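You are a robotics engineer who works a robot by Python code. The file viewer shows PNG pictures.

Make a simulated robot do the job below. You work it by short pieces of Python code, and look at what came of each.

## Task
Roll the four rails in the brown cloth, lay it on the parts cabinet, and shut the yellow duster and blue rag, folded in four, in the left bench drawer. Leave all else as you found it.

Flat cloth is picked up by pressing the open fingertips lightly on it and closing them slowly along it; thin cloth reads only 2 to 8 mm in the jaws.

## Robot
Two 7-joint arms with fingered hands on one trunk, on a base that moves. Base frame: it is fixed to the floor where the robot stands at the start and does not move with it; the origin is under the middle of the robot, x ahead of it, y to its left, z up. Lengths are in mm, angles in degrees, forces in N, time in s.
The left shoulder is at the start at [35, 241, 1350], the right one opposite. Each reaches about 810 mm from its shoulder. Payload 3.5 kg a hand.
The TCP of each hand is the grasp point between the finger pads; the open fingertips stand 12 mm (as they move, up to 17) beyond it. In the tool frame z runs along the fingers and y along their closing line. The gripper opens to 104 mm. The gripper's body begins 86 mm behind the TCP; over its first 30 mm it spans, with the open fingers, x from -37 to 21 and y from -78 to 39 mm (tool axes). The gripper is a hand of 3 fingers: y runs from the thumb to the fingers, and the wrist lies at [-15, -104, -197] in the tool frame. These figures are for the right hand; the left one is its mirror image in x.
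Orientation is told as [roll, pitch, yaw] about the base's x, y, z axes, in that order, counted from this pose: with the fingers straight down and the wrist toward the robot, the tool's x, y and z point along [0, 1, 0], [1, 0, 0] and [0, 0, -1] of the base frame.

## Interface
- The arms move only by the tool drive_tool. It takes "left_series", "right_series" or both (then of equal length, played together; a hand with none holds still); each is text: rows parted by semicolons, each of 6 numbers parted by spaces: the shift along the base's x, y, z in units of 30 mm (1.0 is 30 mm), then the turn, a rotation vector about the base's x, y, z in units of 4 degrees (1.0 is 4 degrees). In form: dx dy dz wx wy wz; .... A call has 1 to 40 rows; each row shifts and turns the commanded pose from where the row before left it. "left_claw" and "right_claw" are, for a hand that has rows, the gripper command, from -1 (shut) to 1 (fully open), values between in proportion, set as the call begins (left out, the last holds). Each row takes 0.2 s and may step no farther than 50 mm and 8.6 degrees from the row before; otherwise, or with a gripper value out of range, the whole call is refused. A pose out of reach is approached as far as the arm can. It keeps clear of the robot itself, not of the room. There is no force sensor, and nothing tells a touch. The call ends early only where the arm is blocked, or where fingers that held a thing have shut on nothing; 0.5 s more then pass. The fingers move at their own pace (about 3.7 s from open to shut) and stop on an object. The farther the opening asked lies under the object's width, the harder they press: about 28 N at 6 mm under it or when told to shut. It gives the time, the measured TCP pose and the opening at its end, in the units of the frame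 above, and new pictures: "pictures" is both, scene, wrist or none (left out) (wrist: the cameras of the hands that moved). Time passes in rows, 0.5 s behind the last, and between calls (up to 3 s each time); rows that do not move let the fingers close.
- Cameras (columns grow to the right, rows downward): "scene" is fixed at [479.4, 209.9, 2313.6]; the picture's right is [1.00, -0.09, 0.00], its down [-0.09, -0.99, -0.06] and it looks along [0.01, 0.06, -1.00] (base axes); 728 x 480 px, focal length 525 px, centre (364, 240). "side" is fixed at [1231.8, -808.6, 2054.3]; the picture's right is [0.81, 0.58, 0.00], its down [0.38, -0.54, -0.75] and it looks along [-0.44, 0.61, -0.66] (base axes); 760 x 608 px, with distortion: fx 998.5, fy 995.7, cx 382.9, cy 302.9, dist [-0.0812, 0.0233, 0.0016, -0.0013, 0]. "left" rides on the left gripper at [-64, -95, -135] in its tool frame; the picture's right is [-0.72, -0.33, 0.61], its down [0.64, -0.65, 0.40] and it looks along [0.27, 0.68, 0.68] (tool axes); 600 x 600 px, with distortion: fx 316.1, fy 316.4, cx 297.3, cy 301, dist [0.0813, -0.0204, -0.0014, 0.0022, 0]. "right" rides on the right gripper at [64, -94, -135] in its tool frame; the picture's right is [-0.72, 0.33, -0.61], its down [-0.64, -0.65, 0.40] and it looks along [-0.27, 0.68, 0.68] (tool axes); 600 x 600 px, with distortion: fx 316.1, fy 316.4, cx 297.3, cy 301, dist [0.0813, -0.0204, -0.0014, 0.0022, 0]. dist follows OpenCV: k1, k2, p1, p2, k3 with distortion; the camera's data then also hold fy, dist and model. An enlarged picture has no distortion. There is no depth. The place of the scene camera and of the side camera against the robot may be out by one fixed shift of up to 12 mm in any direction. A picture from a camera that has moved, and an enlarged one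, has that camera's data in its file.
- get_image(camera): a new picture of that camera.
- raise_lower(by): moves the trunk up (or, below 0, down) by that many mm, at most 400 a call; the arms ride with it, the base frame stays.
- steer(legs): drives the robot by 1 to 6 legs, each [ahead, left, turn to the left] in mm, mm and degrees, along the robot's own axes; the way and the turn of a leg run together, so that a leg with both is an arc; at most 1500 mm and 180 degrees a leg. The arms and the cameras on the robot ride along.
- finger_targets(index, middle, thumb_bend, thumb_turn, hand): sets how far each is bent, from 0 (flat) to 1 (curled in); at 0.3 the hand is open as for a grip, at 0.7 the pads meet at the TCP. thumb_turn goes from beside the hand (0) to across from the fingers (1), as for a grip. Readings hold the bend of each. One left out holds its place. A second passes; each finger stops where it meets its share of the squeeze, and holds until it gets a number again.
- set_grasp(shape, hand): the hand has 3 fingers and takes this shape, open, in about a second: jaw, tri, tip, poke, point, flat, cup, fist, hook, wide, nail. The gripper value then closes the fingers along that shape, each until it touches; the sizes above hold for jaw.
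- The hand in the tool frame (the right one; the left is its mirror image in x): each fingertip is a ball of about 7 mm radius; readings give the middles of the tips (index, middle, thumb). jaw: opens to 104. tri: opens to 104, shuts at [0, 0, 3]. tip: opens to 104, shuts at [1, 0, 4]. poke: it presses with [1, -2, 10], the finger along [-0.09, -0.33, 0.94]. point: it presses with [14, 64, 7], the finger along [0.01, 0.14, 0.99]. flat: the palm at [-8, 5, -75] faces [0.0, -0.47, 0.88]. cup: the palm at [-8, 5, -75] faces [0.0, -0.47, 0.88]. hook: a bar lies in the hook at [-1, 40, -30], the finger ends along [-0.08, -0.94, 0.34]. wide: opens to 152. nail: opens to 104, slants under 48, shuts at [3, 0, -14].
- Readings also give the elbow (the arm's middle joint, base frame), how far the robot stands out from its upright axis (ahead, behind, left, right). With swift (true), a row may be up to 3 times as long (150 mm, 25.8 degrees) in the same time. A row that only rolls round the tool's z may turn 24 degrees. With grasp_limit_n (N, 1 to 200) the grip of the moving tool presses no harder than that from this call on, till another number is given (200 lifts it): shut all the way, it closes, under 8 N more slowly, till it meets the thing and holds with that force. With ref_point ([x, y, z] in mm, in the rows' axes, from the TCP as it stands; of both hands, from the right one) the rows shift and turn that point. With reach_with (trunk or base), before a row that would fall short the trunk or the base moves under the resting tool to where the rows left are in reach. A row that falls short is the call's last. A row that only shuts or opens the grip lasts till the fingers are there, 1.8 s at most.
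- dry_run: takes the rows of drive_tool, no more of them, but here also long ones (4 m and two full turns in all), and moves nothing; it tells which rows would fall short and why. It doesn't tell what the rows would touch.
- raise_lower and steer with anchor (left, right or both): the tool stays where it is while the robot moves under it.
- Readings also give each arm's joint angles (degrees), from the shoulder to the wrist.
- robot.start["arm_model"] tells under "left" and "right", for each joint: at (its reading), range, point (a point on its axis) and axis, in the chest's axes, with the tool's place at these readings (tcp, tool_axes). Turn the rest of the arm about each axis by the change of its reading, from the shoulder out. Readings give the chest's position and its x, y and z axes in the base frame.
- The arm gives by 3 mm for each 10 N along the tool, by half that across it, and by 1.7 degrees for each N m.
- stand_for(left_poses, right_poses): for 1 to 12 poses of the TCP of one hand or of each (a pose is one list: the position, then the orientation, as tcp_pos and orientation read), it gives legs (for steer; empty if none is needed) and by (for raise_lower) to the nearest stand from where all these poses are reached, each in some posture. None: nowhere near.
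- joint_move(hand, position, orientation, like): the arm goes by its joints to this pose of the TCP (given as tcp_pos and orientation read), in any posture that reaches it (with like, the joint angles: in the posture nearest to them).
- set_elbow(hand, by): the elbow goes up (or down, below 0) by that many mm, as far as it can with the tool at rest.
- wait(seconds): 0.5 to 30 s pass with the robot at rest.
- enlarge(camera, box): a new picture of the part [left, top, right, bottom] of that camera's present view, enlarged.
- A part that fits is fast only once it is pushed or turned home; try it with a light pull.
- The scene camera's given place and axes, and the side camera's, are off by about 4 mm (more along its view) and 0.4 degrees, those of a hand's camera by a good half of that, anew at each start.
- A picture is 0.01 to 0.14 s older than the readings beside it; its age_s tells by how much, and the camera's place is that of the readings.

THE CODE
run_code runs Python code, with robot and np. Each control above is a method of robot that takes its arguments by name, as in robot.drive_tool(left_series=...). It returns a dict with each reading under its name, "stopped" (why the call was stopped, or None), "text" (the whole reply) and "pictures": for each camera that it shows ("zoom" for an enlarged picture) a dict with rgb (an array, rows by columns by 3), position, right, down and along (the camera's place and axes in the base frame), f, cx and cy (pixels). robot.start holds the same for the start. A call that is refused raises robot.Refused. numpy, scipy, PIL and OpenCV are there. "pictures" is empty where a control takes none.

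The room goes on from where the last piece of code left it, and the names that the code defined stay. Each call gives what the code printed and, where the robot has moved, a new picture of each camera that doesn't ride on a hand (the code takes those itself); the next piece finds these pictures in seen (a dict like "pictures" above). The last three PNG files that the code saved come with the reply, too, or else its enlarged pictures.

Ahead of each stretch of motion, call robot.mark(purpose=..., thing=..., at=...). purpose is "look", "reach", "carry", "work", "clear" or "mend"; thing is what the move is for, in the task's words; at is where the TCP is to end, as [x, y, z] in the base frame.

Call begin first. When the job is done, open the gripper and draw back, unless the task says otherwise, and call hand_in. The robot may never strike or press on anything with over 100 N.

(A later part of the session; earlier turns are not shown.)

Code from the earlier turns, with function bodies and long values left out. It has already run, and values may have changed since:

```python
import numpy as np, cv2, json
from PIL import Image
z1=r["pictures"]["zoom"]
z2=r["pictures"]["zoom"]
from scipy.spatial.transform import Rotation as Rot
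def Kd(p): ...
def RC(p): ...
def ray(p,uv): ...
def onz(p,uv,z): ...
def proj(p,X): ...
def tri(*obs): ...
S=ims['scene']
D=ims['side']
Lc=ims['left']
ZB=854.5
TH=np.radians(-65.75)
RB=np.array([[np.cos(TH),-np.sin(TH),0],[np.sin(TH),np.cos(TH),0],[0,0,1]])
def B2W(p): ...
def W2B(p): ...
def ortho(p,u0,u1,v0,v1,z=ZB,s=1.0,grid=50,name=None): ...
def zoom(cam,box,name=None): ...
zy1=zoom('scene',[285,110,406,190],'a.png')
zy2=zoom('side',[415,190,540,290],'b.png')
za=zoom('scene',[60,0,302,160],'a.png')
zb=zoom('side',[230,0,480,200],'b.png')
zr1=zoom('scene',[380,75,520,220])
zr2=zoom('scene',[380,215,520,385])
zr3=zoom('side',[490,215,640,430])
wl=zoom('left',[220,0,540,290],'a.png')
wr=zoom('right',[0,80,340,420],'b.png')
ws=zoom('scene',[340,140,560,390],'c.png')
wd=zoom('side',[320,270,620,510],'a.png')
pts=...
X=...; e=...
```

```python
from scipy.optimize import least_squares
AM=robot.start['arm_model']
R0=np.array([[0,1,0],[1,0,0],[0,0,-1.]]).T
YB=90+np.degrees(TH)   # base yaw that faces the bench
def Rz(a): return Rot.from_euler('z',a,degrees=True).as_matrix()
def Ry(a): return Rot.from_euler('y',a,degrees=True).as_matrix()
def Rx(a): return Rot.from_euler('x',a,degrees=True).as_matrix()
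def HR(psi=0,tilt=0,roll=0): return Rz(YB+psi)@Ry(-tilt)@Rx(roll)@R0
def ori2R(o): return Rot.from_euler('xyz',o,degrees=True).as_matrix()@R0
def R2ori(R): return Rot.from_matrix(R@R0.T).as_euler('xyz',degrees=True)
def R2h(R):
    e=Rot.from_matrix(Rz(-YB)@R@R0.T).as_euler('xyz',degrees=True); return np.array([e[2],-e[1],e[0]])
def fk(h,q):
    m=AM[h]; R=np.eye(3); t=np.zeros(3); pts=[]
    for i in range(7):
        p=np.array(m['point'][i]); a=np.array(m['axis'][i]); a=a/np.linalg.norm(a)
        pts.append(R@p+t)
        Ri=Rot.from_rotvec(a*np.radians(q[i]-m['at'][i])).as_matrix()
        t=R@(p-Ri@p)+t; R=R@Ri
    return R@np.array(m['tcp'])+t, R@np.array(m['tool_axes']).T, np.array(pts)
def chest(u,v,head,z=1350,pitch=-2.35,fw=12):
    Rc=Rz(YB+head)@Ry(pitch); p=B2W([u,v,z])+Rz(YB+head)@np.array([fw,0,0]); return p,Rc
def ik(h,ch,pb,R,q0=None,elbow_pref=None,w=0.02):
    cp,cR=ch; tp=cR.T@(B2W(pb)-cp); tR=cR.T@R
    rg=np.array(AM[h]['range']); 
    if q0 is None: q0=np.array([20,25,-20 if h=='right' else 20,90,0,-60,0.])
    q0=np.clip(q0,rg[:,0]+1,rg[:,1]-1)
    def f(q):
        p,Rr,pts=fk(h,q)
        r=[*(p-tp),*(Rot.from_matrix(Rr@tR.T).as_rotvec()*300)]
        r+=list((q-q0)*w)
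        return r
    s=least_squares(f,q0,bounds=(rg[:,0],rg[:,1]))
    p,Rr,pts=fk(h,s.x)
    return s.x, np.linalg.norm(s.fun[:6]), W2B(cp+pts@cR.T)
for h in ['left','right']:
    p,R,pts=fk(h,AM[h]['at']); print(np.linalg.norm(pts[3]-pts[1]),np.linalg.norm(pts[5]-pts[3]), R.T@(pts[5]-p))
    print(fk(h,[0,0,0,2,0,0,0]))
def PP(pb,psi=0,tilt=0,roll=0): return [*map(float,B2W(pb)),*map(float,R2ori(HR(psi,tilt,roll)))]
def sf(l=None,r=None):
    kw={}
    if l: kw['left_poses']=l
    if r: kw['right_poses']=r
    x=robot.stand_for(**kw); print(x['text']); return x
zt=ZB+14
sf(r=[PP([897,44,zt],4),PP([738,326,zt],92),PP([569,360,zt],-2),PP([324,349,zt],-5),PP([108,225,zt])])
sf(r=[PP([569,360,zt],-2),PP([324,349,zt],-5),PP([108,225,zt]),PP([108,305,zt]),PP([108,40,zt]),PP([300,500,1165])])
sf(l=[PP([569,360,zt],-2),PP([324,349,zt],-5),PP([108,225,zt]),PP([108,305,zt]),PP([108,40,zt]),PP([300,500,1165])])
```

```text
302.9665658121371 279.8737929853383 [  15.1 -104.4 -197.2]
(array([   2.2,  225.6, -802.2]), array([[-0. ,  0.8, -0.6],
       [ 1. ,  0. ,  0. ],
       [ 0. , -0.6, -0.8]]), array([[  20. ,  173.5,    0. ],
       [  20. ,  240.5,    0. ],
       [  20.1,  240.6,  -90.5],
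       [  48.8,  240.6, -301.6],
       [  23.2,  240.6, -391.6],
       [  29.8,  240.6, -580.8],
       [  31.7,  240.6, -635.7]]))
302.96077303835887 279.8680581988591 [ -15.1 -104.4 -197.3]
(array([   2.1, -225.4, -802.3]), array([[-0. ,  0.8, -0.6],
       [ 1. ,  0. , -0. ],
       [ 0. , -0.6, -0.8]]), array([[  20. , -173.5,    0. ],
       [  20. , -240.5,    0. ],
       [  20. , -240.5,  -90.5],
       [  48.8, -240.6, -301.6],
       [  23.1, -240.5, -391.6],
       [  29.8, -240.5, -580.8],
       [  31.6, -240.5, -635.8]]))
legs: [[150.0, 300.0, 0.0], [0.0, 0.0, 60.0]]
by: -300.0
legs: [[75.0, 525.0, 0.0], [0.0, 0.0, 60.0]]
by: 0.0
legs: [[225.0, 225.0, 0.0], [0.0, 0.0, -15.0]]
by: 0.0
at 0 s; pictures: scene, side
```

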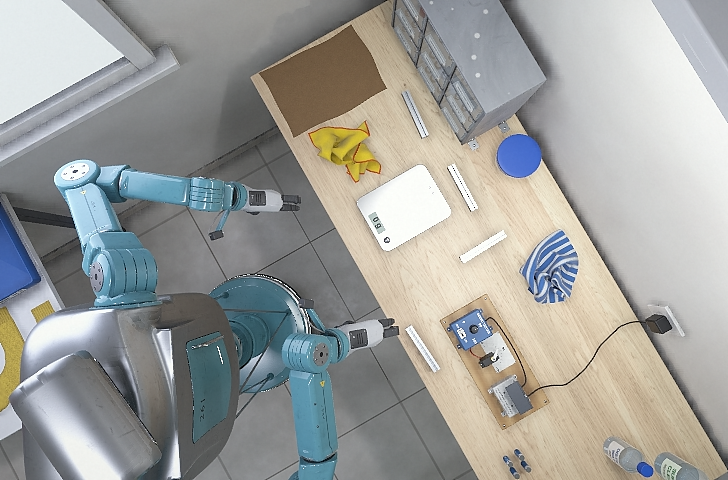

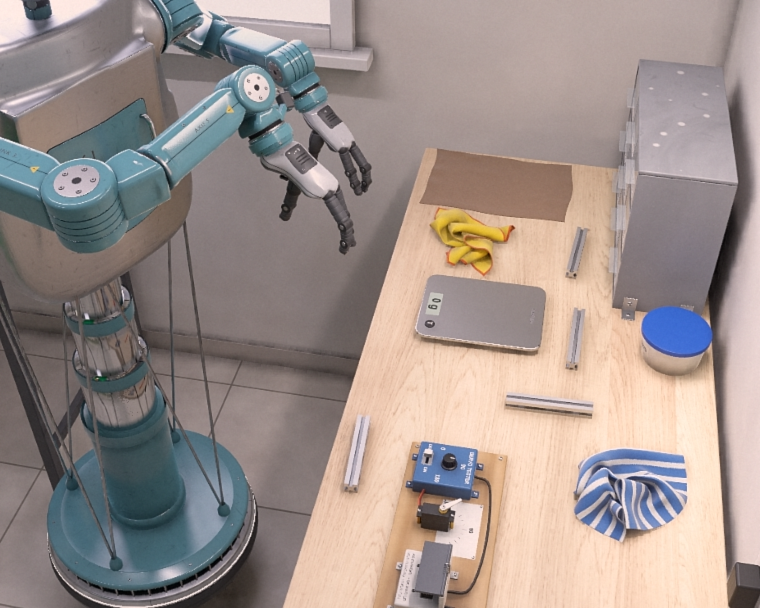

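```python
for l in [[150,300],[75,525],[225,225]]: print(W2B([l[0]+3,l[1],0]))
# base radius from the scene picture
for z in (100,150,200):
    print(z,[np.round(np.linalg.norm(onz(S,uv,z)[:2]-[3,0]),0) for uv in [(312,320),(255,273),(296,290)]])
# chest bottom / front in side picture
for nm,uv in [('chest bottom',(75,298)),('chest front low',(150,250)),('column top',(95,295))]:
    o,v=ray(D,uv); t=-(o[:2]-[3,0])@v[:2]/(v[:2]@v[:2]); print(nm,o+v*t)
# lower shelf edge and leg foot from the left hand camera
print('leg foot',W2B(onz(Lc,(417,527),0)),W2B(onz(Lc,(418,513),0)))
for z in (150,200,250): print('shelf',z,W2B(onz(Lc,(390,519),z)),W2B(onz(Lc,(600,178),z)))
# front view of the bench from the left hand camera
def front(p,u0,u1,z0,z1,v=0,s=1.5,name=None):
    W=int((u1-u0)*s);H=int((z1-z0)*s)
    uu,zz=np.meshgrid(u0+(np.arange(W)+.5)/s, z1-(np.arange(H)+.5)/s)
    q=proj(p,B2W(np.stack([uu.ravel(),np.full(uu.size,v),zz.ravel()],1))).astype(np.float32)
    im=cv2.remap(np.ascontiguousarray(p['rgb']),q[:,0].reshape(H,W),q[:,1].reshape(H,W),cv2.INTER_CUBIC)
    ov=im.copy()
    for u in range(int(np.ceil(u0/50))*50,int(u1),50): cv2.line(ov,(int((u-u0)*s),0),(int((u-u0)*s),H),(0,200,0),1)
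    for z in range(int(np.ceil(z0/50))*50,int(z1),50): cv2.line(ov,(0,int((z1-z)*s)),(W,int((z1-z)*s)),(0,200,0),1)
    im=cv2.addWeighted(ov,.35,im,.65,0)
    for u in range(int(np.ceil(u0/50))*50,int(u1),50): cv2.putText(im,str(u),(int((u-u0)*s)+2,H-4),0,0.4,(255,0,0),1)
    for z in range(int(np.ceil(z0/50))*50,int(z1),50): cv2.putText(im,str(z),(2,int((z1-z)*s)-2),0,0.4,(255,0,0),1)
    if name: Image.fromarray(im).save(name)
    return im
front(Lc,-20,1000,550,900,v=0,s=1.3,name='a.png')
print(W2B(Lc['position']))
```

```text
[ 420.6 -252.     0. ]
[ 184.7 -228.     0. ]
[ 519.8 -214.4    0. ]
100 [np.float64(242.0), np.float64(244.0), np.float64(242.0)]
150 [np.float64(248.0), np.float64(244.0), np.float64(248.0)]
200 [np.float64(254.0), np.float64(245.0), np.float64(254.0)]
chest bottom [-13.3 -26.  874. ]
chest front low [ 75.1  92.6 949.1]
column top [  5.7   4.1 869.6]
leg foot [55.2 55.6  0. ] [87.6 70.   0. ]
shelf 150 [ 63.9  80.4 150. ] [1164.4   69.2  150. ]
shelf 200 [ 81.1  64.9 200. ] [1126.8   54.3  200. ]
shelf 250 [ 98.3  49.5 250. ] [1089.2   39.4  250. ]
[ 409.3 -230.1 1154.1]
at 0 s; pictures: a.png
```

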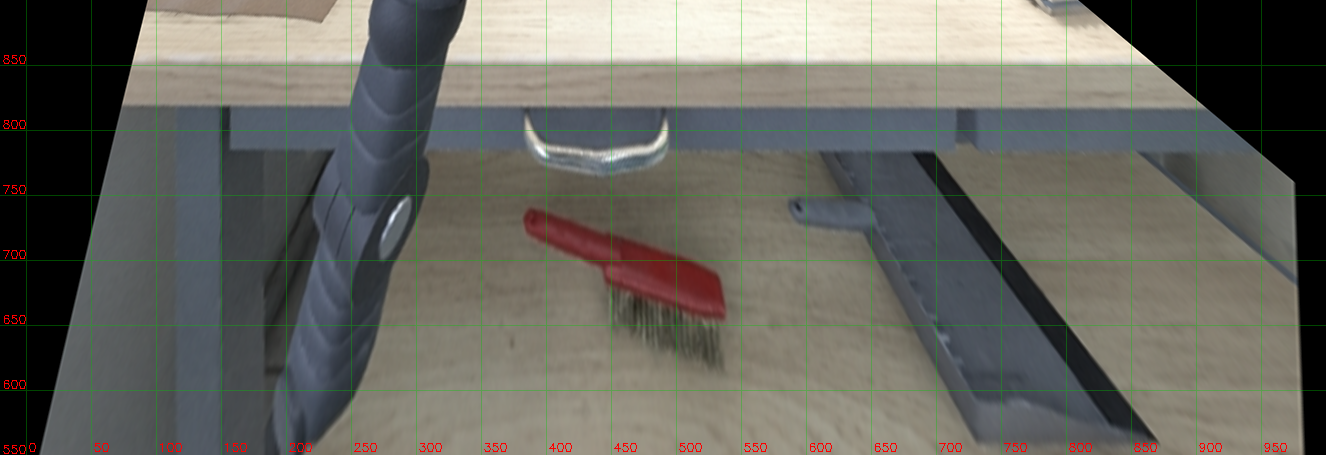

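```python
c1=zoom('scene',[0,260,330,480],'a.png')
c2=zoom('side',[0,0,380,330],'b.png')
```

```text
at 0 s; pictures: a.png, b.png
```

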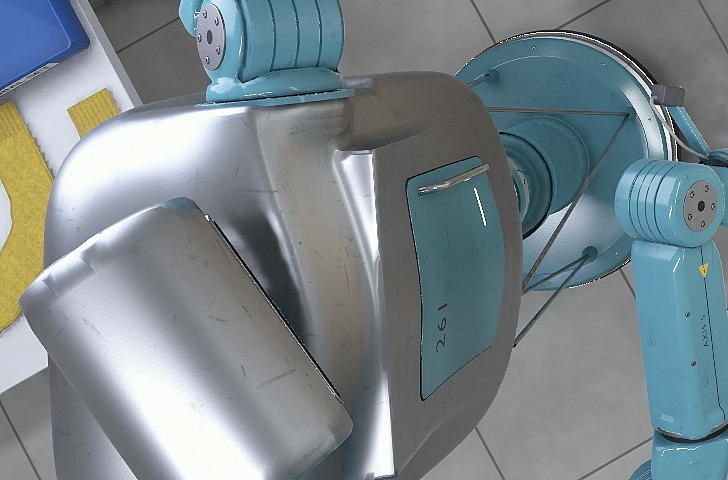

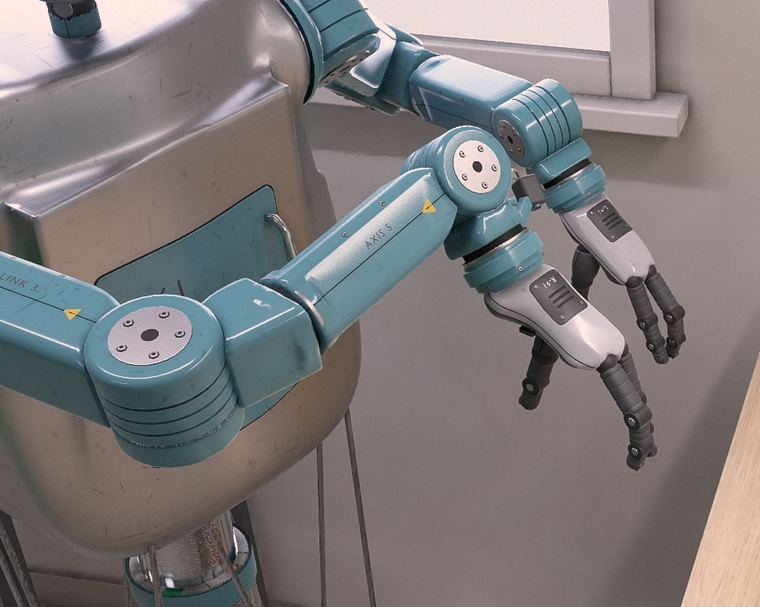

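```python
print('panel top left',tri((c1,(408,180)),(c2,(273,186))))
print('panel top right',tri((c1,(423,399)),(c2,(98,278))))
print('chest top right',tri((c1,(392,476)),(c2,(30,228))))
for uv in [(360,360),(340,425),(260,490),(130,555),(20,490)]:
    for y in (100,-100):
        o,v=ray(c2,uv); print(uv,y,o+v*(y-o[1])/v[1])
ch=chest(420,-240,30,z=1220)
q=np.array(AM['right']['at'])
for nm,pb,a in [('R4',[897,44,zt],(4,0,0)),('R3',[788,326,zt],(92,0,0)),('bundle',[108,225,zt],(0,0,0)),('R2',[569,360,zt],(-2,0,0)),('R1',[324,324,zt],(-5,0,0)),('far',[108,305,zt],(0,0,10)),('near',[108,40,zt],(0,0,0))]:
    qq,e,pts=ik('right',ch,pb,HR(*a),q0=[30,40,-30,70,20,-60,20])
    print(nm,qq,round(e,1),'elbow',pts[3],'wrist',pts[5])
```

```text
panel top left (array([ 119.3,  101.9, 1267.9]), [0.7, 0.7])
panel top right (array([ 121.3,  -90.9, 1274.7]), [0.7, 0.7])
chest top right (array([ 113.2, -132.5, 1338.1]), [1.0, 1.0])
(360, 360) 100 [ 199.7  100.  1118. ]
(360, 360) -100 [ 426.9 -100.  1324.1]
(340, 425) 100 [ 157.8  100.  1026.3]
(340, 425) -100 [ 394.2 -100.  1252.6]
(260, 490) 100 [ 16.6 100.  880.4]
(260, 490) -100 [ 284.1 -100.  1138.8]
(130, 555) 100 [-254.2  100.   653.5]
(130, 555) -100 [  72.9 -100.   961.9]
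(20, 490) 100 [-453.5  100.   658.6]
(20, 490) -100 [ -82.5 -100.   965.8]
R4 [  62.3  147.  -132.5  118.7   47.     7.3   30.2] 0.0 elbow [ 883.2 -197.2 1306.5] wrist [ 919.3  -59.1 1065.8]
R3 [   5.9   55.2   26.9   54.9   78.  -102.9  -99.5] 0.0 elbow [ 809.1   77.5 1064.8] wrist [ 891.8  344.8 1065.8]
bundle [ 49.  -19.8 -46.1  46.6 -11.2 -86.8  76. ] 0.0 elbow [ 392.6   45.1 1063.6] wrist [ 123.1  120.6 1065.8]
R2 [  3.4  44.3  -4.8 109.7  19.2 -81.3  47.8] 0.0 elbow [ 768.1   55.9 1007.3] wrist [ 580.4  255.1 1065.8]
R1 [ 30.6  12.7 -32.4  91.1  -5.7 -96.1  60.9] 0.0 elbow [565.7  91.7 984.5] wrist [ 329.9  218.7 1065.8]
far [ 52.9 -14.2 -40.3  40.2  -6.6 -70.4  74.7] 0.0 elbow [ 408.    77.4 1074.8] wrist [ 157.1  200.6 1060.2]
near [  41.2  -23.   -71.4   67.7   -2.5 -109.4   96.8] 0.0 elbow [ 393.2    1.6 1033.7] wrist [ 123.1  -64.4 1065.8]
at 0 s; pictures: none, as the robot has not moved
```

```python
j1=zoom('scene',[440,95,582,190]); j2=zoom('side',[600,270,740,385])
def blue(p):
    a=p['rgb'].astype(int); m=((a[...,2]-a[...,0]>70)&(a[...,2]>120)).astype(np.uint8)
    cs,_=cv2.findContours(m,cv2.RETR_EXTERNAL,cv2.CHAIN_APPROX_NONE); c=max(cs,key=cv2.contourArea)[:,0,:]
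    return c,cv2.fitEllipse(c)
ca,ea=blue(j1); cb,eb=blue(j2)
X,e=tri((j1,ea[0]),(j2,eb[0])); print('lid',W2B(X),e)
P=np.array([W2B(onz(j1,c.astype(float),X[2])) for c in ca]); print(P.min(0),P.max(0))
k1=zoom('side',[590,40,760,330],'a.png'); k2=zoom('scene',[370,0,580,160],'b.png')
```

```text
lid [572.5 524.8 913.7] [1.2, 1.2]
[513.1 466.  913.7] [631.2 585.9 913.7]
at 0 s; pictures: a.png, b.png
```

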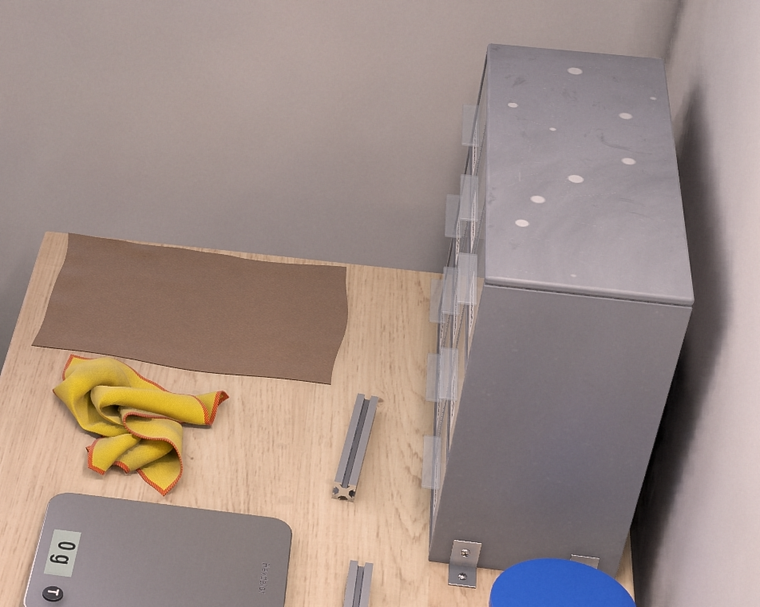

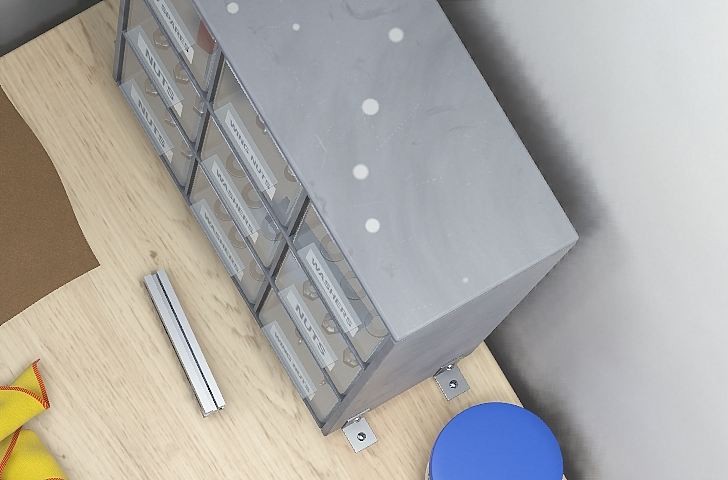

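```python
for a,b in [((372,225),(522,223)),((361,172),(538,199)),((370,106),(576,179)),((396,35),(628,161)),((233,8),(513,105)),((577,238),(693,302)),((396,340),(486,283))]:
    X,e=tri((k2,a),(k1,b)); print(W2B(X),e)
print(W2B(onz(k1,(489,44),1149)),W2B(onz(k1,(660,59),1149)))

ST=dict(robot.start)
CMD={}
LOG=[]
def upd(r):
    for k,v in r.items():
        if k not in('pictures','text'): ST[k]=v
    LOG.append({k:v for k,v in r.items() if k!='pictures'})
def meas(h): return W2B(ST[h+'_tcp_pos']), ori2R(ST[h+'_orientation'])
def sync(h=None):
    for k in ([h] if h else ['left','right']): CMD[k]=meas(k)
sync()
def stand():
    x,y,hd=ST['robot x, y, heading']; b=W2B([x,y,0]); return b[0],b[1],hd-YB
def show(hs=('left','right')):
    for h in hs:
        p,R=meas(h)
        print(h,'tcp',p,'ang',R2h(R),'open',ST[h+'_opening'],'elbow',W2B(ST[h+'_elbow']),'q',np.array(ST[h+'_joint angles']),'err',p-CMD[h][0])
    print('stand',np.array(stand()),'chest',W2B(ST['chest position']),'t',ST['time'],'stopped',ST['stopped'])
def tips(h):
    p,R=meas(h); return W2B(np.array(ST[h+'_tcp_pos'])+np.array(ST[h+'_fingertips'])@R.T)
from scipy.spatial.transform import Slerp
from scipy.ndimage import gaussian_filter1d
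def dense(h,wps,step,astep,blend):
    P=[CMD[h][0]];Rs=[CMD[h][1]];T=[0.]
    for w in wps:
        p=np.array(w[0],float); R=Rs[-1] if (len(w)<2 or w[1] is None) else (w[1] if np.ndim(w[1])==2 else HR(*w[1]))
        st=w[2] if len(w)>2 and w[2] else step
        d=max(np.linalg.norm(p-P[-1])/st,np.degrees(Rot.from_matrix(R@Rs[-1].T).magnitude())/astep,1e-3)
        P.append(p);Rs.append(R);T.append(T[-1]+d)
    return np.array(P),Rs,np.array(T)
def sample(P,Rs,T,blend,n=None):
    pad=2*blend; tot=T[-1]+2*pad*0.75
    if n is None: n=max(1,int(np.ceil(tot)))
    tt=np.linspace(-pad*3-1,T[-1]+pad*3+1,4000); tc=np.clip(tt,0,T[-1])
    Pd=np.stack([np.interp(tc,T,P[:,i]) for i in range(3)],1)
    Q=Slerp(T,Rot.from_matrix(Rs))(tc).as_quat()
    for i in range(1,len(Q)):
        if Q[i]@Q[i-1]<0: Q[i]=-Q[i]
    if blend>0:
        sg=blend/(tt[1]-tt[0]); Pd=gaussian_filter1d(Pd,sg,axis=0,mode='nearest'); Q=gaussian_filter1d(Q,sg,axis=0,mode='nearest')
    ts=np.linspace(-pad*.75,T[-1]+pad*.75,n+1)[1:]
    Ps=np.stack([np.interp(ts,tt,Pd[:,i]) for i in range(3)],1); Qs=np.stack([np.interp(ts,tt,Q[:,i]) for i in range(4)],1)
    Rr=list(Rot.from_quat(Qs).as_matrix()); Ps[-1]=P[-1]; Rr[-1]=Rs[-1]
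    return Ps,Rr
def rows(p0,Rp,Ps,Rr):
    out=[]
    for p,R in zip(Ps,Rr):
        d=(p-p0)@RB.T/30; w=np.degrees(Rot.from_matrix(R@Rp.T).as_rotvec())/4
        out.append(' '.join('%.4f'%x for x in [*d,*w])); p0,Rp=p,R
    return out
def go(left=None,right=None,lc=None,rc=None,step=36,astep=6.5,blend=0.6,hold=0,pre=0,pics=None,dry=False,quiet=False,**kw):
    W={h:w for h,w in (('left',left),('right',right)) if w is not None}
    Dn={h:dense(h,w,step,astep,blend) for h,w in W.items()}
    n=max(len(sample(*Dn[h],blend)[0]) for h in W)
    Z=['0 0 0 0 0 0']
    RS={h:Z*pre+rows(*CMD[h],*sample(*Dn[h],blend,n))+Z*hold for h in W}
    N=n+hold+pre
    if dry:
        if N>40:
            RS={h:rows(*CMD[h],*sample(*Dn[h],blend,40)) for h in W}
        r=robot.dry_run(**{h+'_series':'; '.join(RS[h]) for h in W}); print(N,'rows:',r['text'][:700]); return r
    nc=int(np.ceil(N/40)); sz=int(np.ceil(N/nc))
    for i in range(0,N,sz):
        a={h+'_series':'; '.join(RS[h][i:i+sz]) for h in W}
        if i==0:
            if lc is not None: a['left_claw']=float(lc)
            if rc is not None: a['right_claw']=float(rc)
        if pics and i+sz>=N: a['pictures']=pics
        r=robot.drive_tool(**a,**kw); upd(r)
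        if r['stopped']:
            print('STOPPED',r['stopped']); 
            for h in W: sync(h)
            show(); return r
    for h in W: CMD[h]=(Dn[h][0][-1],Dn[h][1][-1])
    if not quiet: show(list(W))
    return r
def claw(mm): return float(np.clip(mm/52-1,-1,1))
def grip(l=None,r=None,n=1,**kw):
    a={}
    if l is not None: a['left_series']='; '.join(['0 0 0 0 0 0']*n); a['left_claw']=claw(l)
    if r is not None: a['right_series']='; '.join(['0 0 0 0 0 0']*n); a['right_claw']=claw(r)
    x=robot.drive_tool(**a,**kw); upd(x); show([h for h,v in(('left',l),('right',r)) if v is not None]); return x
def mark(purpose,thing,pb): robot.mark(purpose=purpose,thing=thing,at=[round(float(x),1) for x in B2W(pb)])
def leg_to(u,v,head):
    x,y,hd=ST['robot x, y, heading']; t=B2W([u,v,0]); dth=head+YB-hd
    d=Rz(-hd)@np.array([t[0]-x,t[1]-y,0]); a=np.radians(dth)
    if abs(a)>1e-4:
        M=np.array([[np.sin(a),-(1-np.cos(a))],[1-np.cos(a),np.sin(a)]])/a
        s=np.linalg.solve(M,d[:2])
    else: s=d[:2]
    return [float(s[0]),float(s[1]),float(dth)],[float(d[0]),float(d[1]),float(dth)]
def pic(cam): return robot.get_image(camera=cam)['pictures'][cam]
def save(p,name): Image.fromarray(p['rgb'] if isinstance(p,dict) else p).save(name)
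show()
print(leg_to(510,-230,3))
```

```text
[ 378.3  449.3 1153.9] [0.1, 0.1]
[ 339.1  462.4 1154.6] [0.2, 0.2]
[ 298.   494.5 1153.2] [0.2, 0.2]
[ 260.2  538.9 1153.9] [0.0, 0.0]
[ 181.   442.6 1153.7] [0.6, 0.6]
[ 462.2  580.  1150. ] [0.3, 0.3]
[ 462.3  422.5 1147.2] [0.5, 0.5]
[  58.2  422.6 1149. ] [  57.3  578.  1149. ]
left tcp [ 388.8 -117.7 1019.7] ang [-24.2  -0.1   0.1] open 103.7 elbow [ 177.9 -437.7 1185. ] q [-46.2  39.6  34.7 142.8  42.3 -64.5  15.6] err [0. 0. 0.]
right tcp [ 743.   -55.4 1173.9] ang [-24.2  -0.    0. ] open 103.7 elbow [ 954.9 -293.1 1331. ] q [ 88.1  -1.5 -81.4  89.8  48.3 -97.4  85.4] err [0. 0. 0.]
stand [ 632.2 -511.7  -23.9] chest [ 637.4 -501.2 1350.4] t 0.0 stopped None
([257.16482645020244, 172.98539012920267, 26.95], [207.84778794186258, 226.05083682342106, 26.95])
at 0 s; pictures: none, as the robot has not moved
```

```python
mark('reach','rail at the bench front',[897,44,ZB+14])
r=robot.raise_lower(by=-140); upd(r); sync(); show(); print(ST['chest axes'])
lt=W2B([355,370,985])
go(left=[(lt,(-24.2,0,0))], right=[([899,42,ZB+85],(4.3,0,0))], dry=True)
```

```text
left tcp [ 388.7 -116.1  868.8] ang [-24.2  -2.8  -0.2] open 103.7 elbow [ 194.  -436.2 1048. ] q [-45.5  35.9  36.9 143.8  43.9 -65.   11.9] err [0. 0. 0.]
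right tcp [ 743.2  -55.7 1034.9] ang [-24.2  -0.    0. ] open 103.7 elbow [ 926.5 -278.1 1096. ] q [  72.1   -8.3  -61.7   96.1   22.9 -115.2   70.1] err [0. 0. 0.]
stand [ 632.2 -511.8  -23.9] chest [ 649.5 -474.3 1210.7] t 2.3 stopped None
[[0.9924, 0.0, -0.1234], [0.0, 1.0, 0.0], [0.1234, 0.0, 0.9924]]
8 rows: left hand would fall short: row 2, 3, 4 (row 2: joint 4 at its end (1 is at the shoulder); short by 16.0 mm and 0.0 degrees; another posture of the arm reaches the last pose; with reach_with the robot looks for a place from which the rows are in reach)
left fingertips at the last pose, as now bent (base frame): [[413.0, 364.0, 981.0], [414.0, 381.0, 980.0], [296.0, 370.0, 982.0]]
right fingertips at the last pose, as now bent (base frame): [[666.0, 18.0, 935.0], [675.0, 4.0, 934.0], [566.0, -43.0, 936.0]]
at 2 s; pictures: scene, side
```

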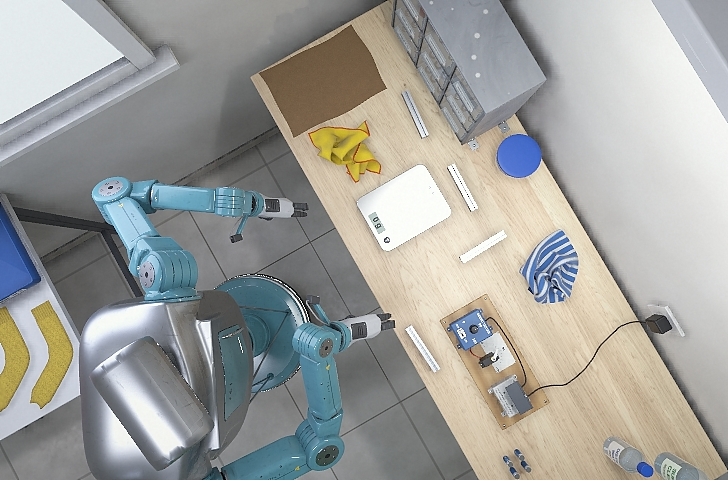

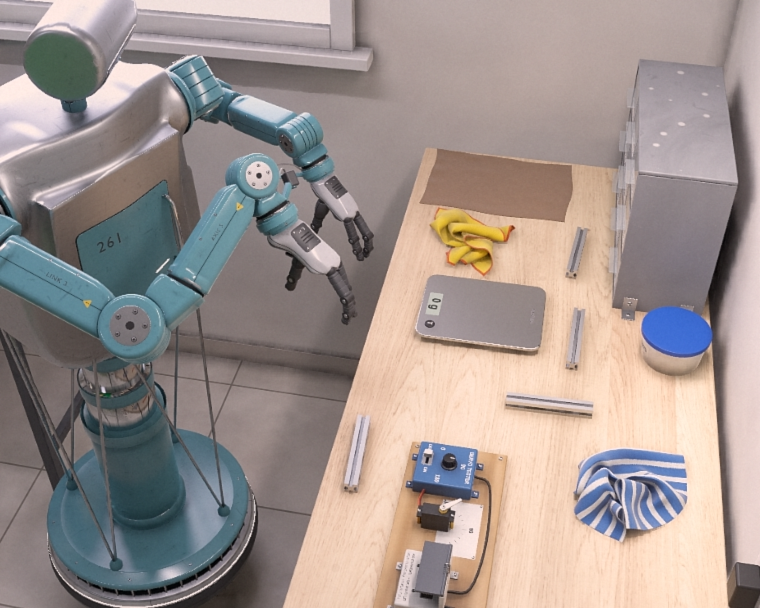

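```python
lw=[(W2B([310,388,892]),(-24.2,0,0)),(W2B([425,390,965]),(-15,0,0))]
rw=[([899,42,ZB+85],(4.3,0,0))]
r=go(left=lw,right=rw,dry=True)
if 'every row' in r['text']:
    r=go(left=lw,right=rw,rc=claw(56),lc=claw(90),pics='wrist')
    pr=r['pictures']['right']; pl=r['pictures']['left']
    save(pr,'a.png'); ortho(pr,780,1020,-30,150,z=ZB+20,s=4,grid=20,name='b.png'); save(pl,'c.png')
    print(ST['right_fingertips'],ST['left_fingertips'])
```

```text
8 rows: every row is in reach
left fingertips at the last pose, as now bent (base frame): [[483.0, 394.0, 961.0], [482.0, 410.0, 960.0], [367.0, 381.0, 962.0]]
right fingertips at the last pose, as now bent (base frame): [[666.0, 18.0, 935.0], [675.0, 4.0, 934.0], [566.0, -43.0, 936.0]]
left tcp [449.8  33.3 964.6] ang [-15.2  -0.3   0.4] open 89.6 elbow [ 199.4 -226.9 1076. ] q [  4.   63.3   8.2 129.6  47.1 -82.3  39.7] err [-0.5  0.3 -0.4]
right tcp [899.5  42.6 938.5] ang [ 4.3  0.1 -0.1] open 55.4 elbow [1031.  -316.4 1104. ] q [ 74.4  13.1 -66.7  72.6  47.5 -65.5  26.4] err [ 0.5  0.6 -1. ]
stand [ 632.2 -511.7  -23.9] chest [ 649.6 -474.4 1211.3] t 4.2 stopped None
[[6.2, 35.3, 3.5], [-10.3, 35.0, 3.4], [0.0, -36.5, 3.8]] [[-5.3, 51.9, 4.5], [11.0, 52.7, 3.7], [0.5, -53.1, 3.4]]
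at 4 s; pictures: scene, side, a.png, b.png, c.png
```

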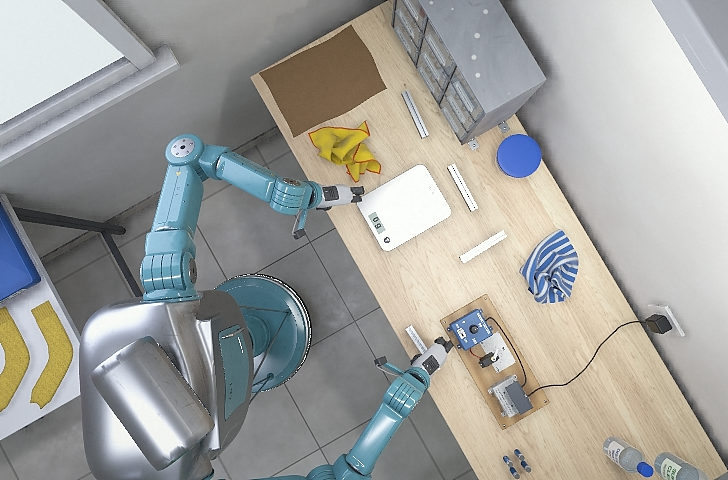

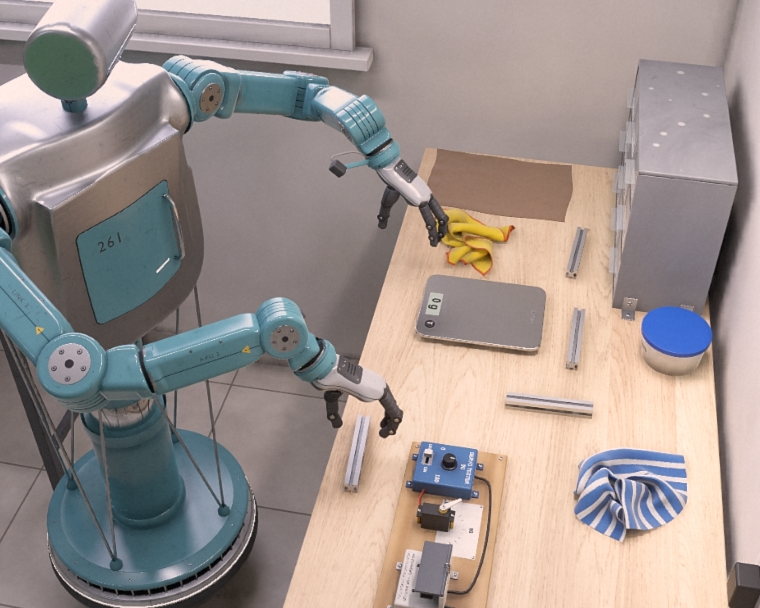

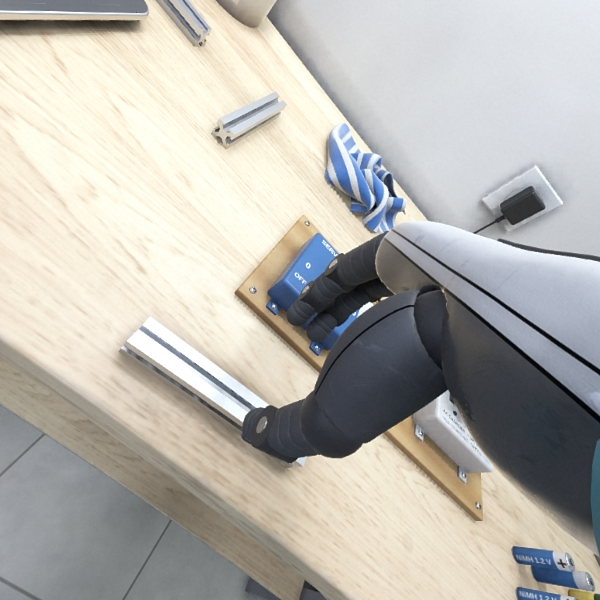

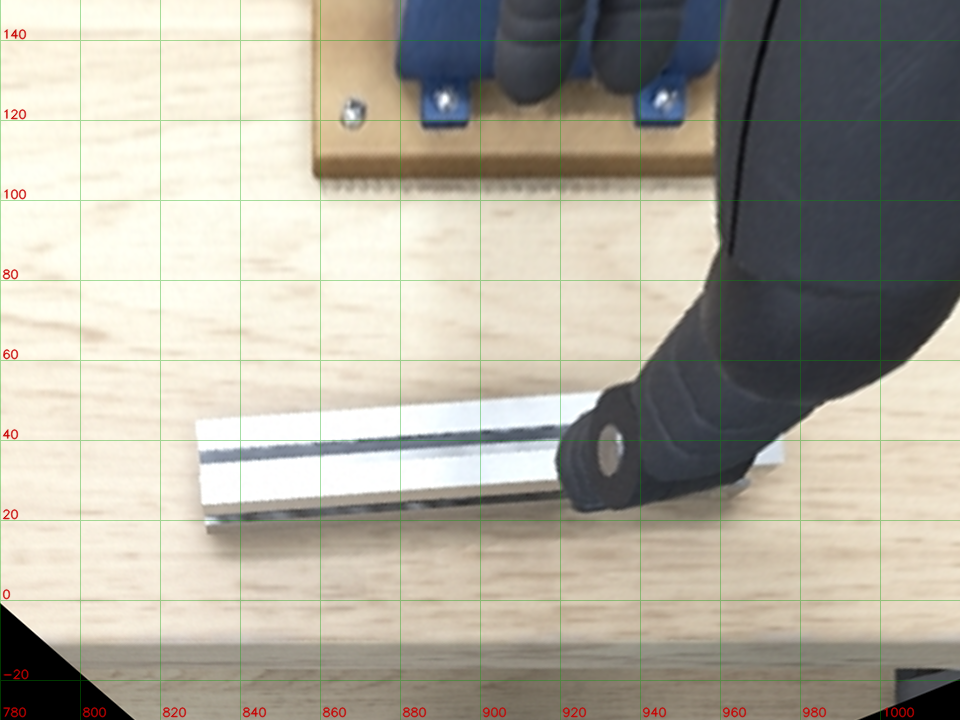

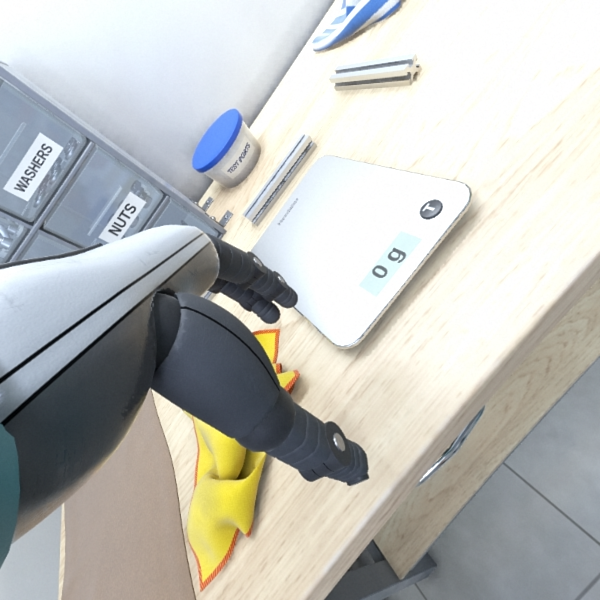

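```python
pr2=zoom('right',[90,170,390,470],'a.png')
pl2=zoom('left',[230,30,490,290],'b.png')
pr3=zoom('right',[400,380,600,600],'c.png')
```

```text
at 4 s; pictures: a.png, b.png, c.png
```

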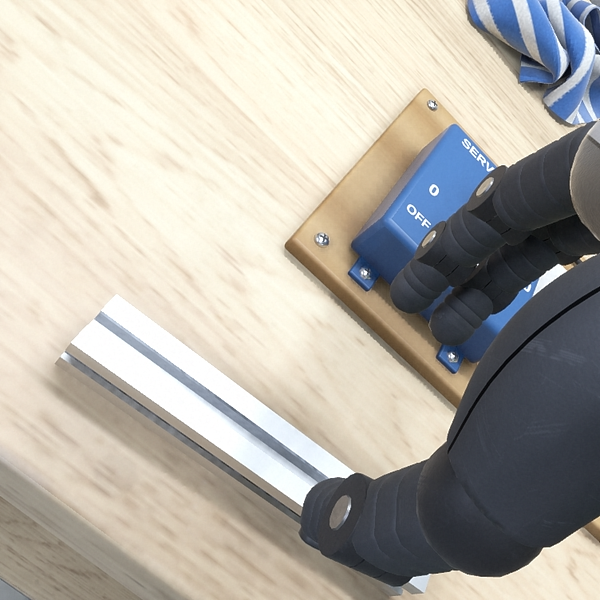

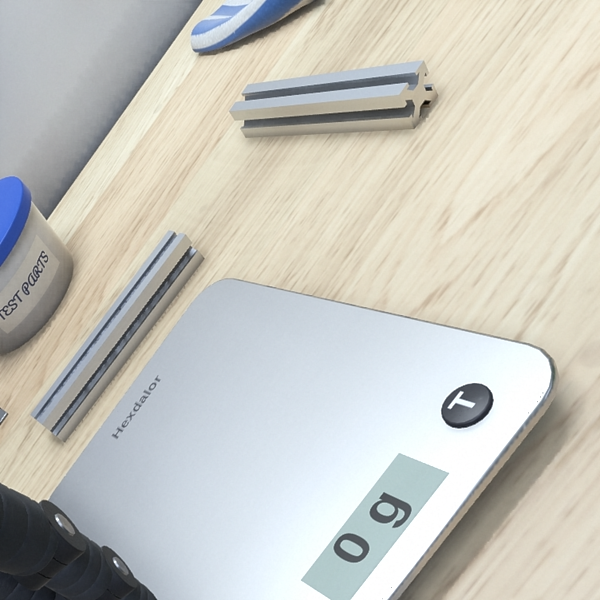

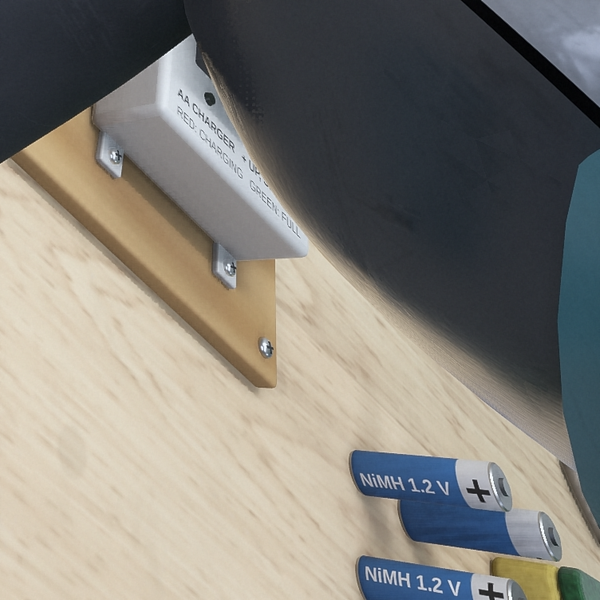

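```python
sb=zoom('scene',[400,280,582,440],'a.png')
ft=zoom('side',[290,350,440,470],'b.png')
fl=zoom('side',[350,170,470,266],'c.png')
print(tips('right'),proj(ft,B2W(tips('right'))))
print(tips('left'),proj(fl,B2W(tips('left'))))
```

```text
[[890.7  77.4 935.1]
 [907.2  78.3 935.2]
 [902.2   6.2 934.6]] [[460.  368.4]
 [452.1 409.6]
 [218.2 362.7]]
[[468.5  82.  959.8]
 [453.   87.  960.7]
 [435.3 -17.8 961.5]] [[503.7 450.2]
 [529.9 417.4]
 [183.9 336.2]]
at 4 s; pictures: a.png, b.png, c.png
```

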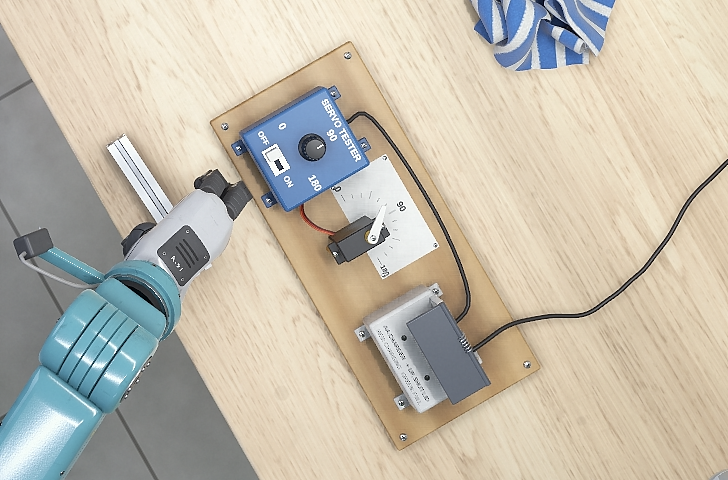

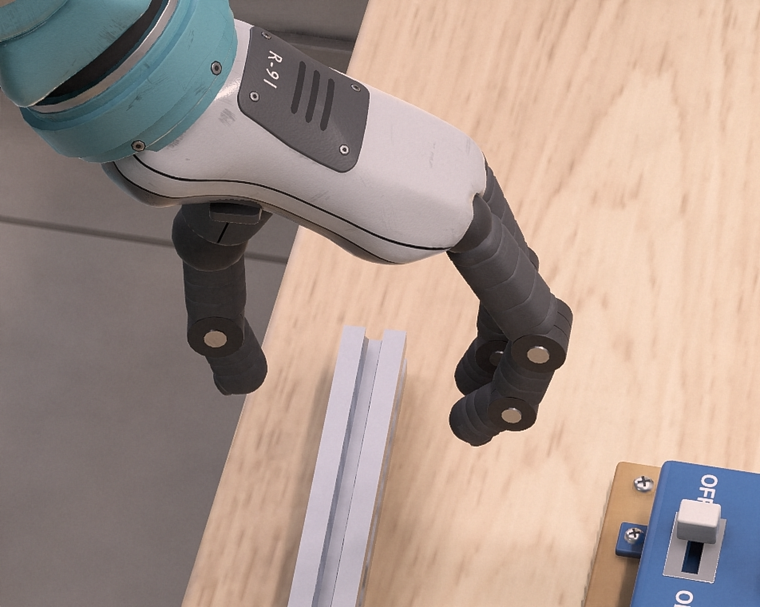

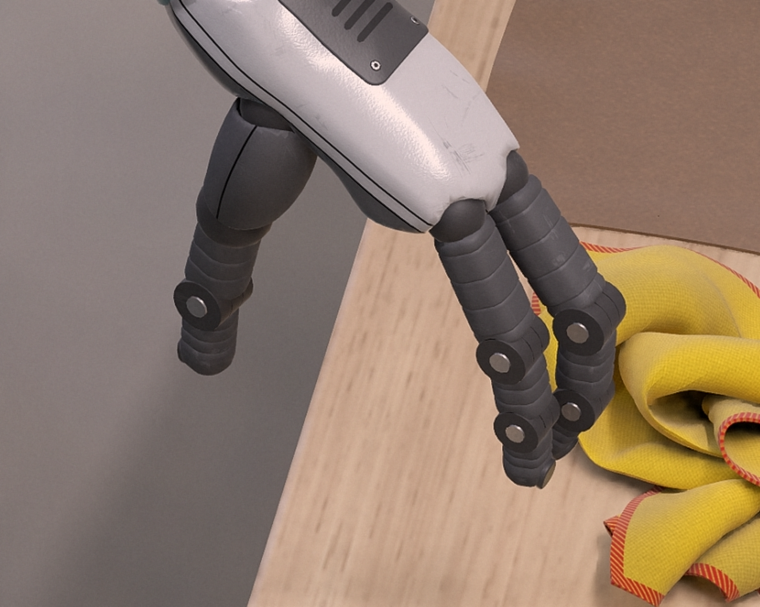

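```python
CAL={c:np.zeros(6) for c in ['scene','side','left','right']}   # shift (camera axes), rotvec deg (camera axes)
def fix(p,cam,c=None):
    c=CAL[cam] if c is None else c
    R=RC(p); q=dict(p); q['position']=np.array(p['position'])+R.T@c[:3]
    Rn=Rot.from_rotvec(np.radians(c[3:])).as_matrix().T@R
    q['right'],q['down'],q['along']=Rn; q['raw']=p; q['cam']=cam
    return q
OBS={
'screw1':[('left',wl,(284,88)),('right',wr,(432.5,320)),('scene',sb,(347.5,55)),('side',wd,(455,475)),('right',pr2,(432,105))],
'screw2':[('left',wl,(412,49)),('right',wr,(421,431)),('scene',sb,(224.5,126.5)),('side',ft,(643.5,483)),('right',pr2,(322,239.5))],
'screw3':[('right',wr,(443.5,434)),('scene',sb,(238.5,150)),('side',ft,(633.5,535)),('right',pr2,(365,273))],
'screw4':[('right',wr,(489.5,450)),('scene',sb,(268,202)),('side',wd,(224,538)),('right',pr2,(452,356))],
'screw5':[('scene',sb,(403,437)),('right',pr3,(266,347))],
'screw6':[('scene',sb,(361.5,334)),('right',pr3,(115.5,157))],
'T':[('left',wl,(244,339.5)),('right',wr,(58,345.5)),('scene',ws,(243.5,192.5)),('side',wd,(276,133.5)),('left',pl2,(463,402))],
'R4a':[('right',pr2,(116,294)),('scene',sb,(125,136)),('side',ft,(406,331))],
'R4b':[('right',pr2,(72,342)),('scene',sb,(107,146)),('side',ft,(344,324))],
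'R3end':[('left',wl,(220,198)),('right',wr,(315,274)),('left',pl2,(420,95))],
'c1':[('scene',z1,(120,175)),('side',z2,(117,112))],'c2':[('scene',z1,(343,59)),('side',z2,(542,164))],
'c3':[('scene',z1,(428,211)),('side',z2,(518,343))],'c4':[('scene',z1,(205,330)),('side',z2,(61,284))],
'yA':[('scene',zy1,(139,139)),('side',zy2,(143,105)),('left',pl,(201,592))],
'yC':[('scene',zy1,(572,387)),('side',zy2,(416,524))],
's1':[('scene',k2,(372,225)),('side',k1,(522,223))],'s2':[('scene',k2,(396,35)),('side',k1,(628,161))],'s3':[('scene',k2,(233,8)),('side',k1,(513,105))],
}
tr=B2W(tips('right')); tl=B2W(tips('left'))
KN=[('side',ft,(473,420),tr[1],1.0),('side',ft,(241,370),tr[2],1.0),('side',fl,(528,463),tl[0],1.0),('side',fl,(207,349),tl[2],1.0),
    ('right',pr2,(415,291),tr[0],1.5),('right',pr2,(455,322),tr[1],1.5)]
def bundle():
    names=list(OBS); cams=list(CAL)
    X0=np.array([tri(*[(p,uv) for c,p,uv in OBS[n]])[0] for n in names])
    def res(p,uv,X,sig):
        d=np.linalg.norm(X-p['position']); e=(proj(p,X)[0]-uv)*d/p['f']
        return list(e/np.hypot(sig,0.7*d/p['f']))
    def f(x):
        C=dict(zip(cams,x[:24].reshape(4,6))); sh=x[24:27]; X=x[27:].reshape(-1,3); r=[]
        for n,Xi in zip(names,X):
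            for c,p,uv in OBS[n]: r+=res(fix(p,c,C[c]),uv,Xi,0.7 if c in('left','right') else 0.3)
        for c,p,uv,Xk,sg in KN: r+=res(fix(p,c,C[c]),uv,Xk,sg)
        for c,p in (('scene',S),('side',D)): r+=list((C[c][:3]-RC(p)@sh)/[2.5,2.5,5])+list(C[c][3:]/0.25)
        for c in ('left','right'): r+=list(C[c][:3]/[1.4,1.4,2.5])+list(C[c][3:]/0.15)
        r+=list(sh/6)
        return r
    s=least_squares(f,np.r_[np.zeros(27),X0.ravel()],loss='soft_l1')
    for c,v in zip(cams,s.x[:24].reshape(4,6)): CAL[c]=v; print(c,np.round(v,2).tolist())
    print('shift',s.x[24:27],'rms',np.sqrt(np.mean(np.square(s.fun))),'max',np.abs(s.fun).max())
    return {n:W2B(X) for n,X in zip(names,s.x[27:].reshape(-1,3))}
PT=bundle()
for k,v in PT.items(): print(k,v)
```

```text
scene [-4.11, 2.59, -5.97, -0.03, -0.09, 0.21]
side [-5.6, -4.1, -5.61, -0.03, -0.04, -0.06]
left [1.29, -0.75, -2.74, -0.03, 0.03, -0.03]
right [-1.47, -0.86, -0.04, -0.13, -0.19, -0.02]
shift [-4.1 -2.7  5.1] rms 0.4748186327544407 max 2.082528357339492
screw1 [867.3 254.1 870. ]
screw2 [867.1 123.8 870.4]
screw3 [890.3 124.7 873.2]
screw4 [944.9 124.2 872.6]
screw5 [1186.9  123.5  872.6]
screw6 [1089.  137.  875.]
T [594.8  98.3 881.4]
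R4a [828.1  40.7 880. ]
R4b [829.1  21.  879.9]
R3end [742.3 246.5 871.7]
c1 [ -0.4  18.5 859.7]
c2 [  8.1 317.1 860.3]
c3 [217.6 313.7 858.8]
c4 [211.6  14.9 858.9]
yA [221.4  55.9 861.5]
yC [424.1 174.1 861. ]
s1 [ 379.9  442.9 1159.6]
s2 [ 262.4  532.5 1160.1]
s3 [ 182.9  436.3 1159.7]
at 4 s; pictures: none, as the robot has not moved
```

```python
ZB=860.
_zoom=zoom
def zoom(cam,box,name=None): return fix(_zoom(cam,box,name),cam)
def pic(cam): return fix(robot.get_image(camera=cam)['pictures'][cam],cam)
def boxfor(cam,pb_list,m=10):
    p=fix({'scene':S,'side':D}[cam],cam) if cam in('scene','side') else pic(cam)
    q=proj(p,B2W(pb_list)); H,W=p['rgb'].shape[:2]
    return [max(0,q[:,0].min()-m),max(0,q[:,1].min()-m),min(W,q[:,0].max()+m),min(H,q[:,1].max()+m)]
def look(cam,u0,u1,v0,v1,z0=None,z1=None,name=None,m=4):
    z0=ZB if z0 is None else z0; z1=z0+30 if z1 is None else z1
    return zoom(cam,boxfor(cam,[[u,v,z] for u in(u0,u1) for v in(v0,v1) for z in(z0,z1)],m),name)
def top(cam,u0,u1,v0,v1,z=None,s=3,grid=20,name=None):
    z=ZB if z is None else z
    p=look(cam,u0,u1,v0,v1,z,z+1); return ortho(p,u0,u1,v0,v1,z=z,s=s,grid=grid,name=name),p
a,_=top('scene',230,430,290,390,ZB+20,4); b,_=top('scene',470,670,300,400,ZB+20,4); 
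save(np.vstack([a,b]),'a.png')
c,_=top('scene',680,800,230,410,ZB+20,4,name='b.png')
ortho(fix(pr,'right'),780,1020,-30,150,z=ZB+20,s=4,grid=20,name='c.png')
```

```text
at 4 s; pictures: a.png, b.png, c.png
```

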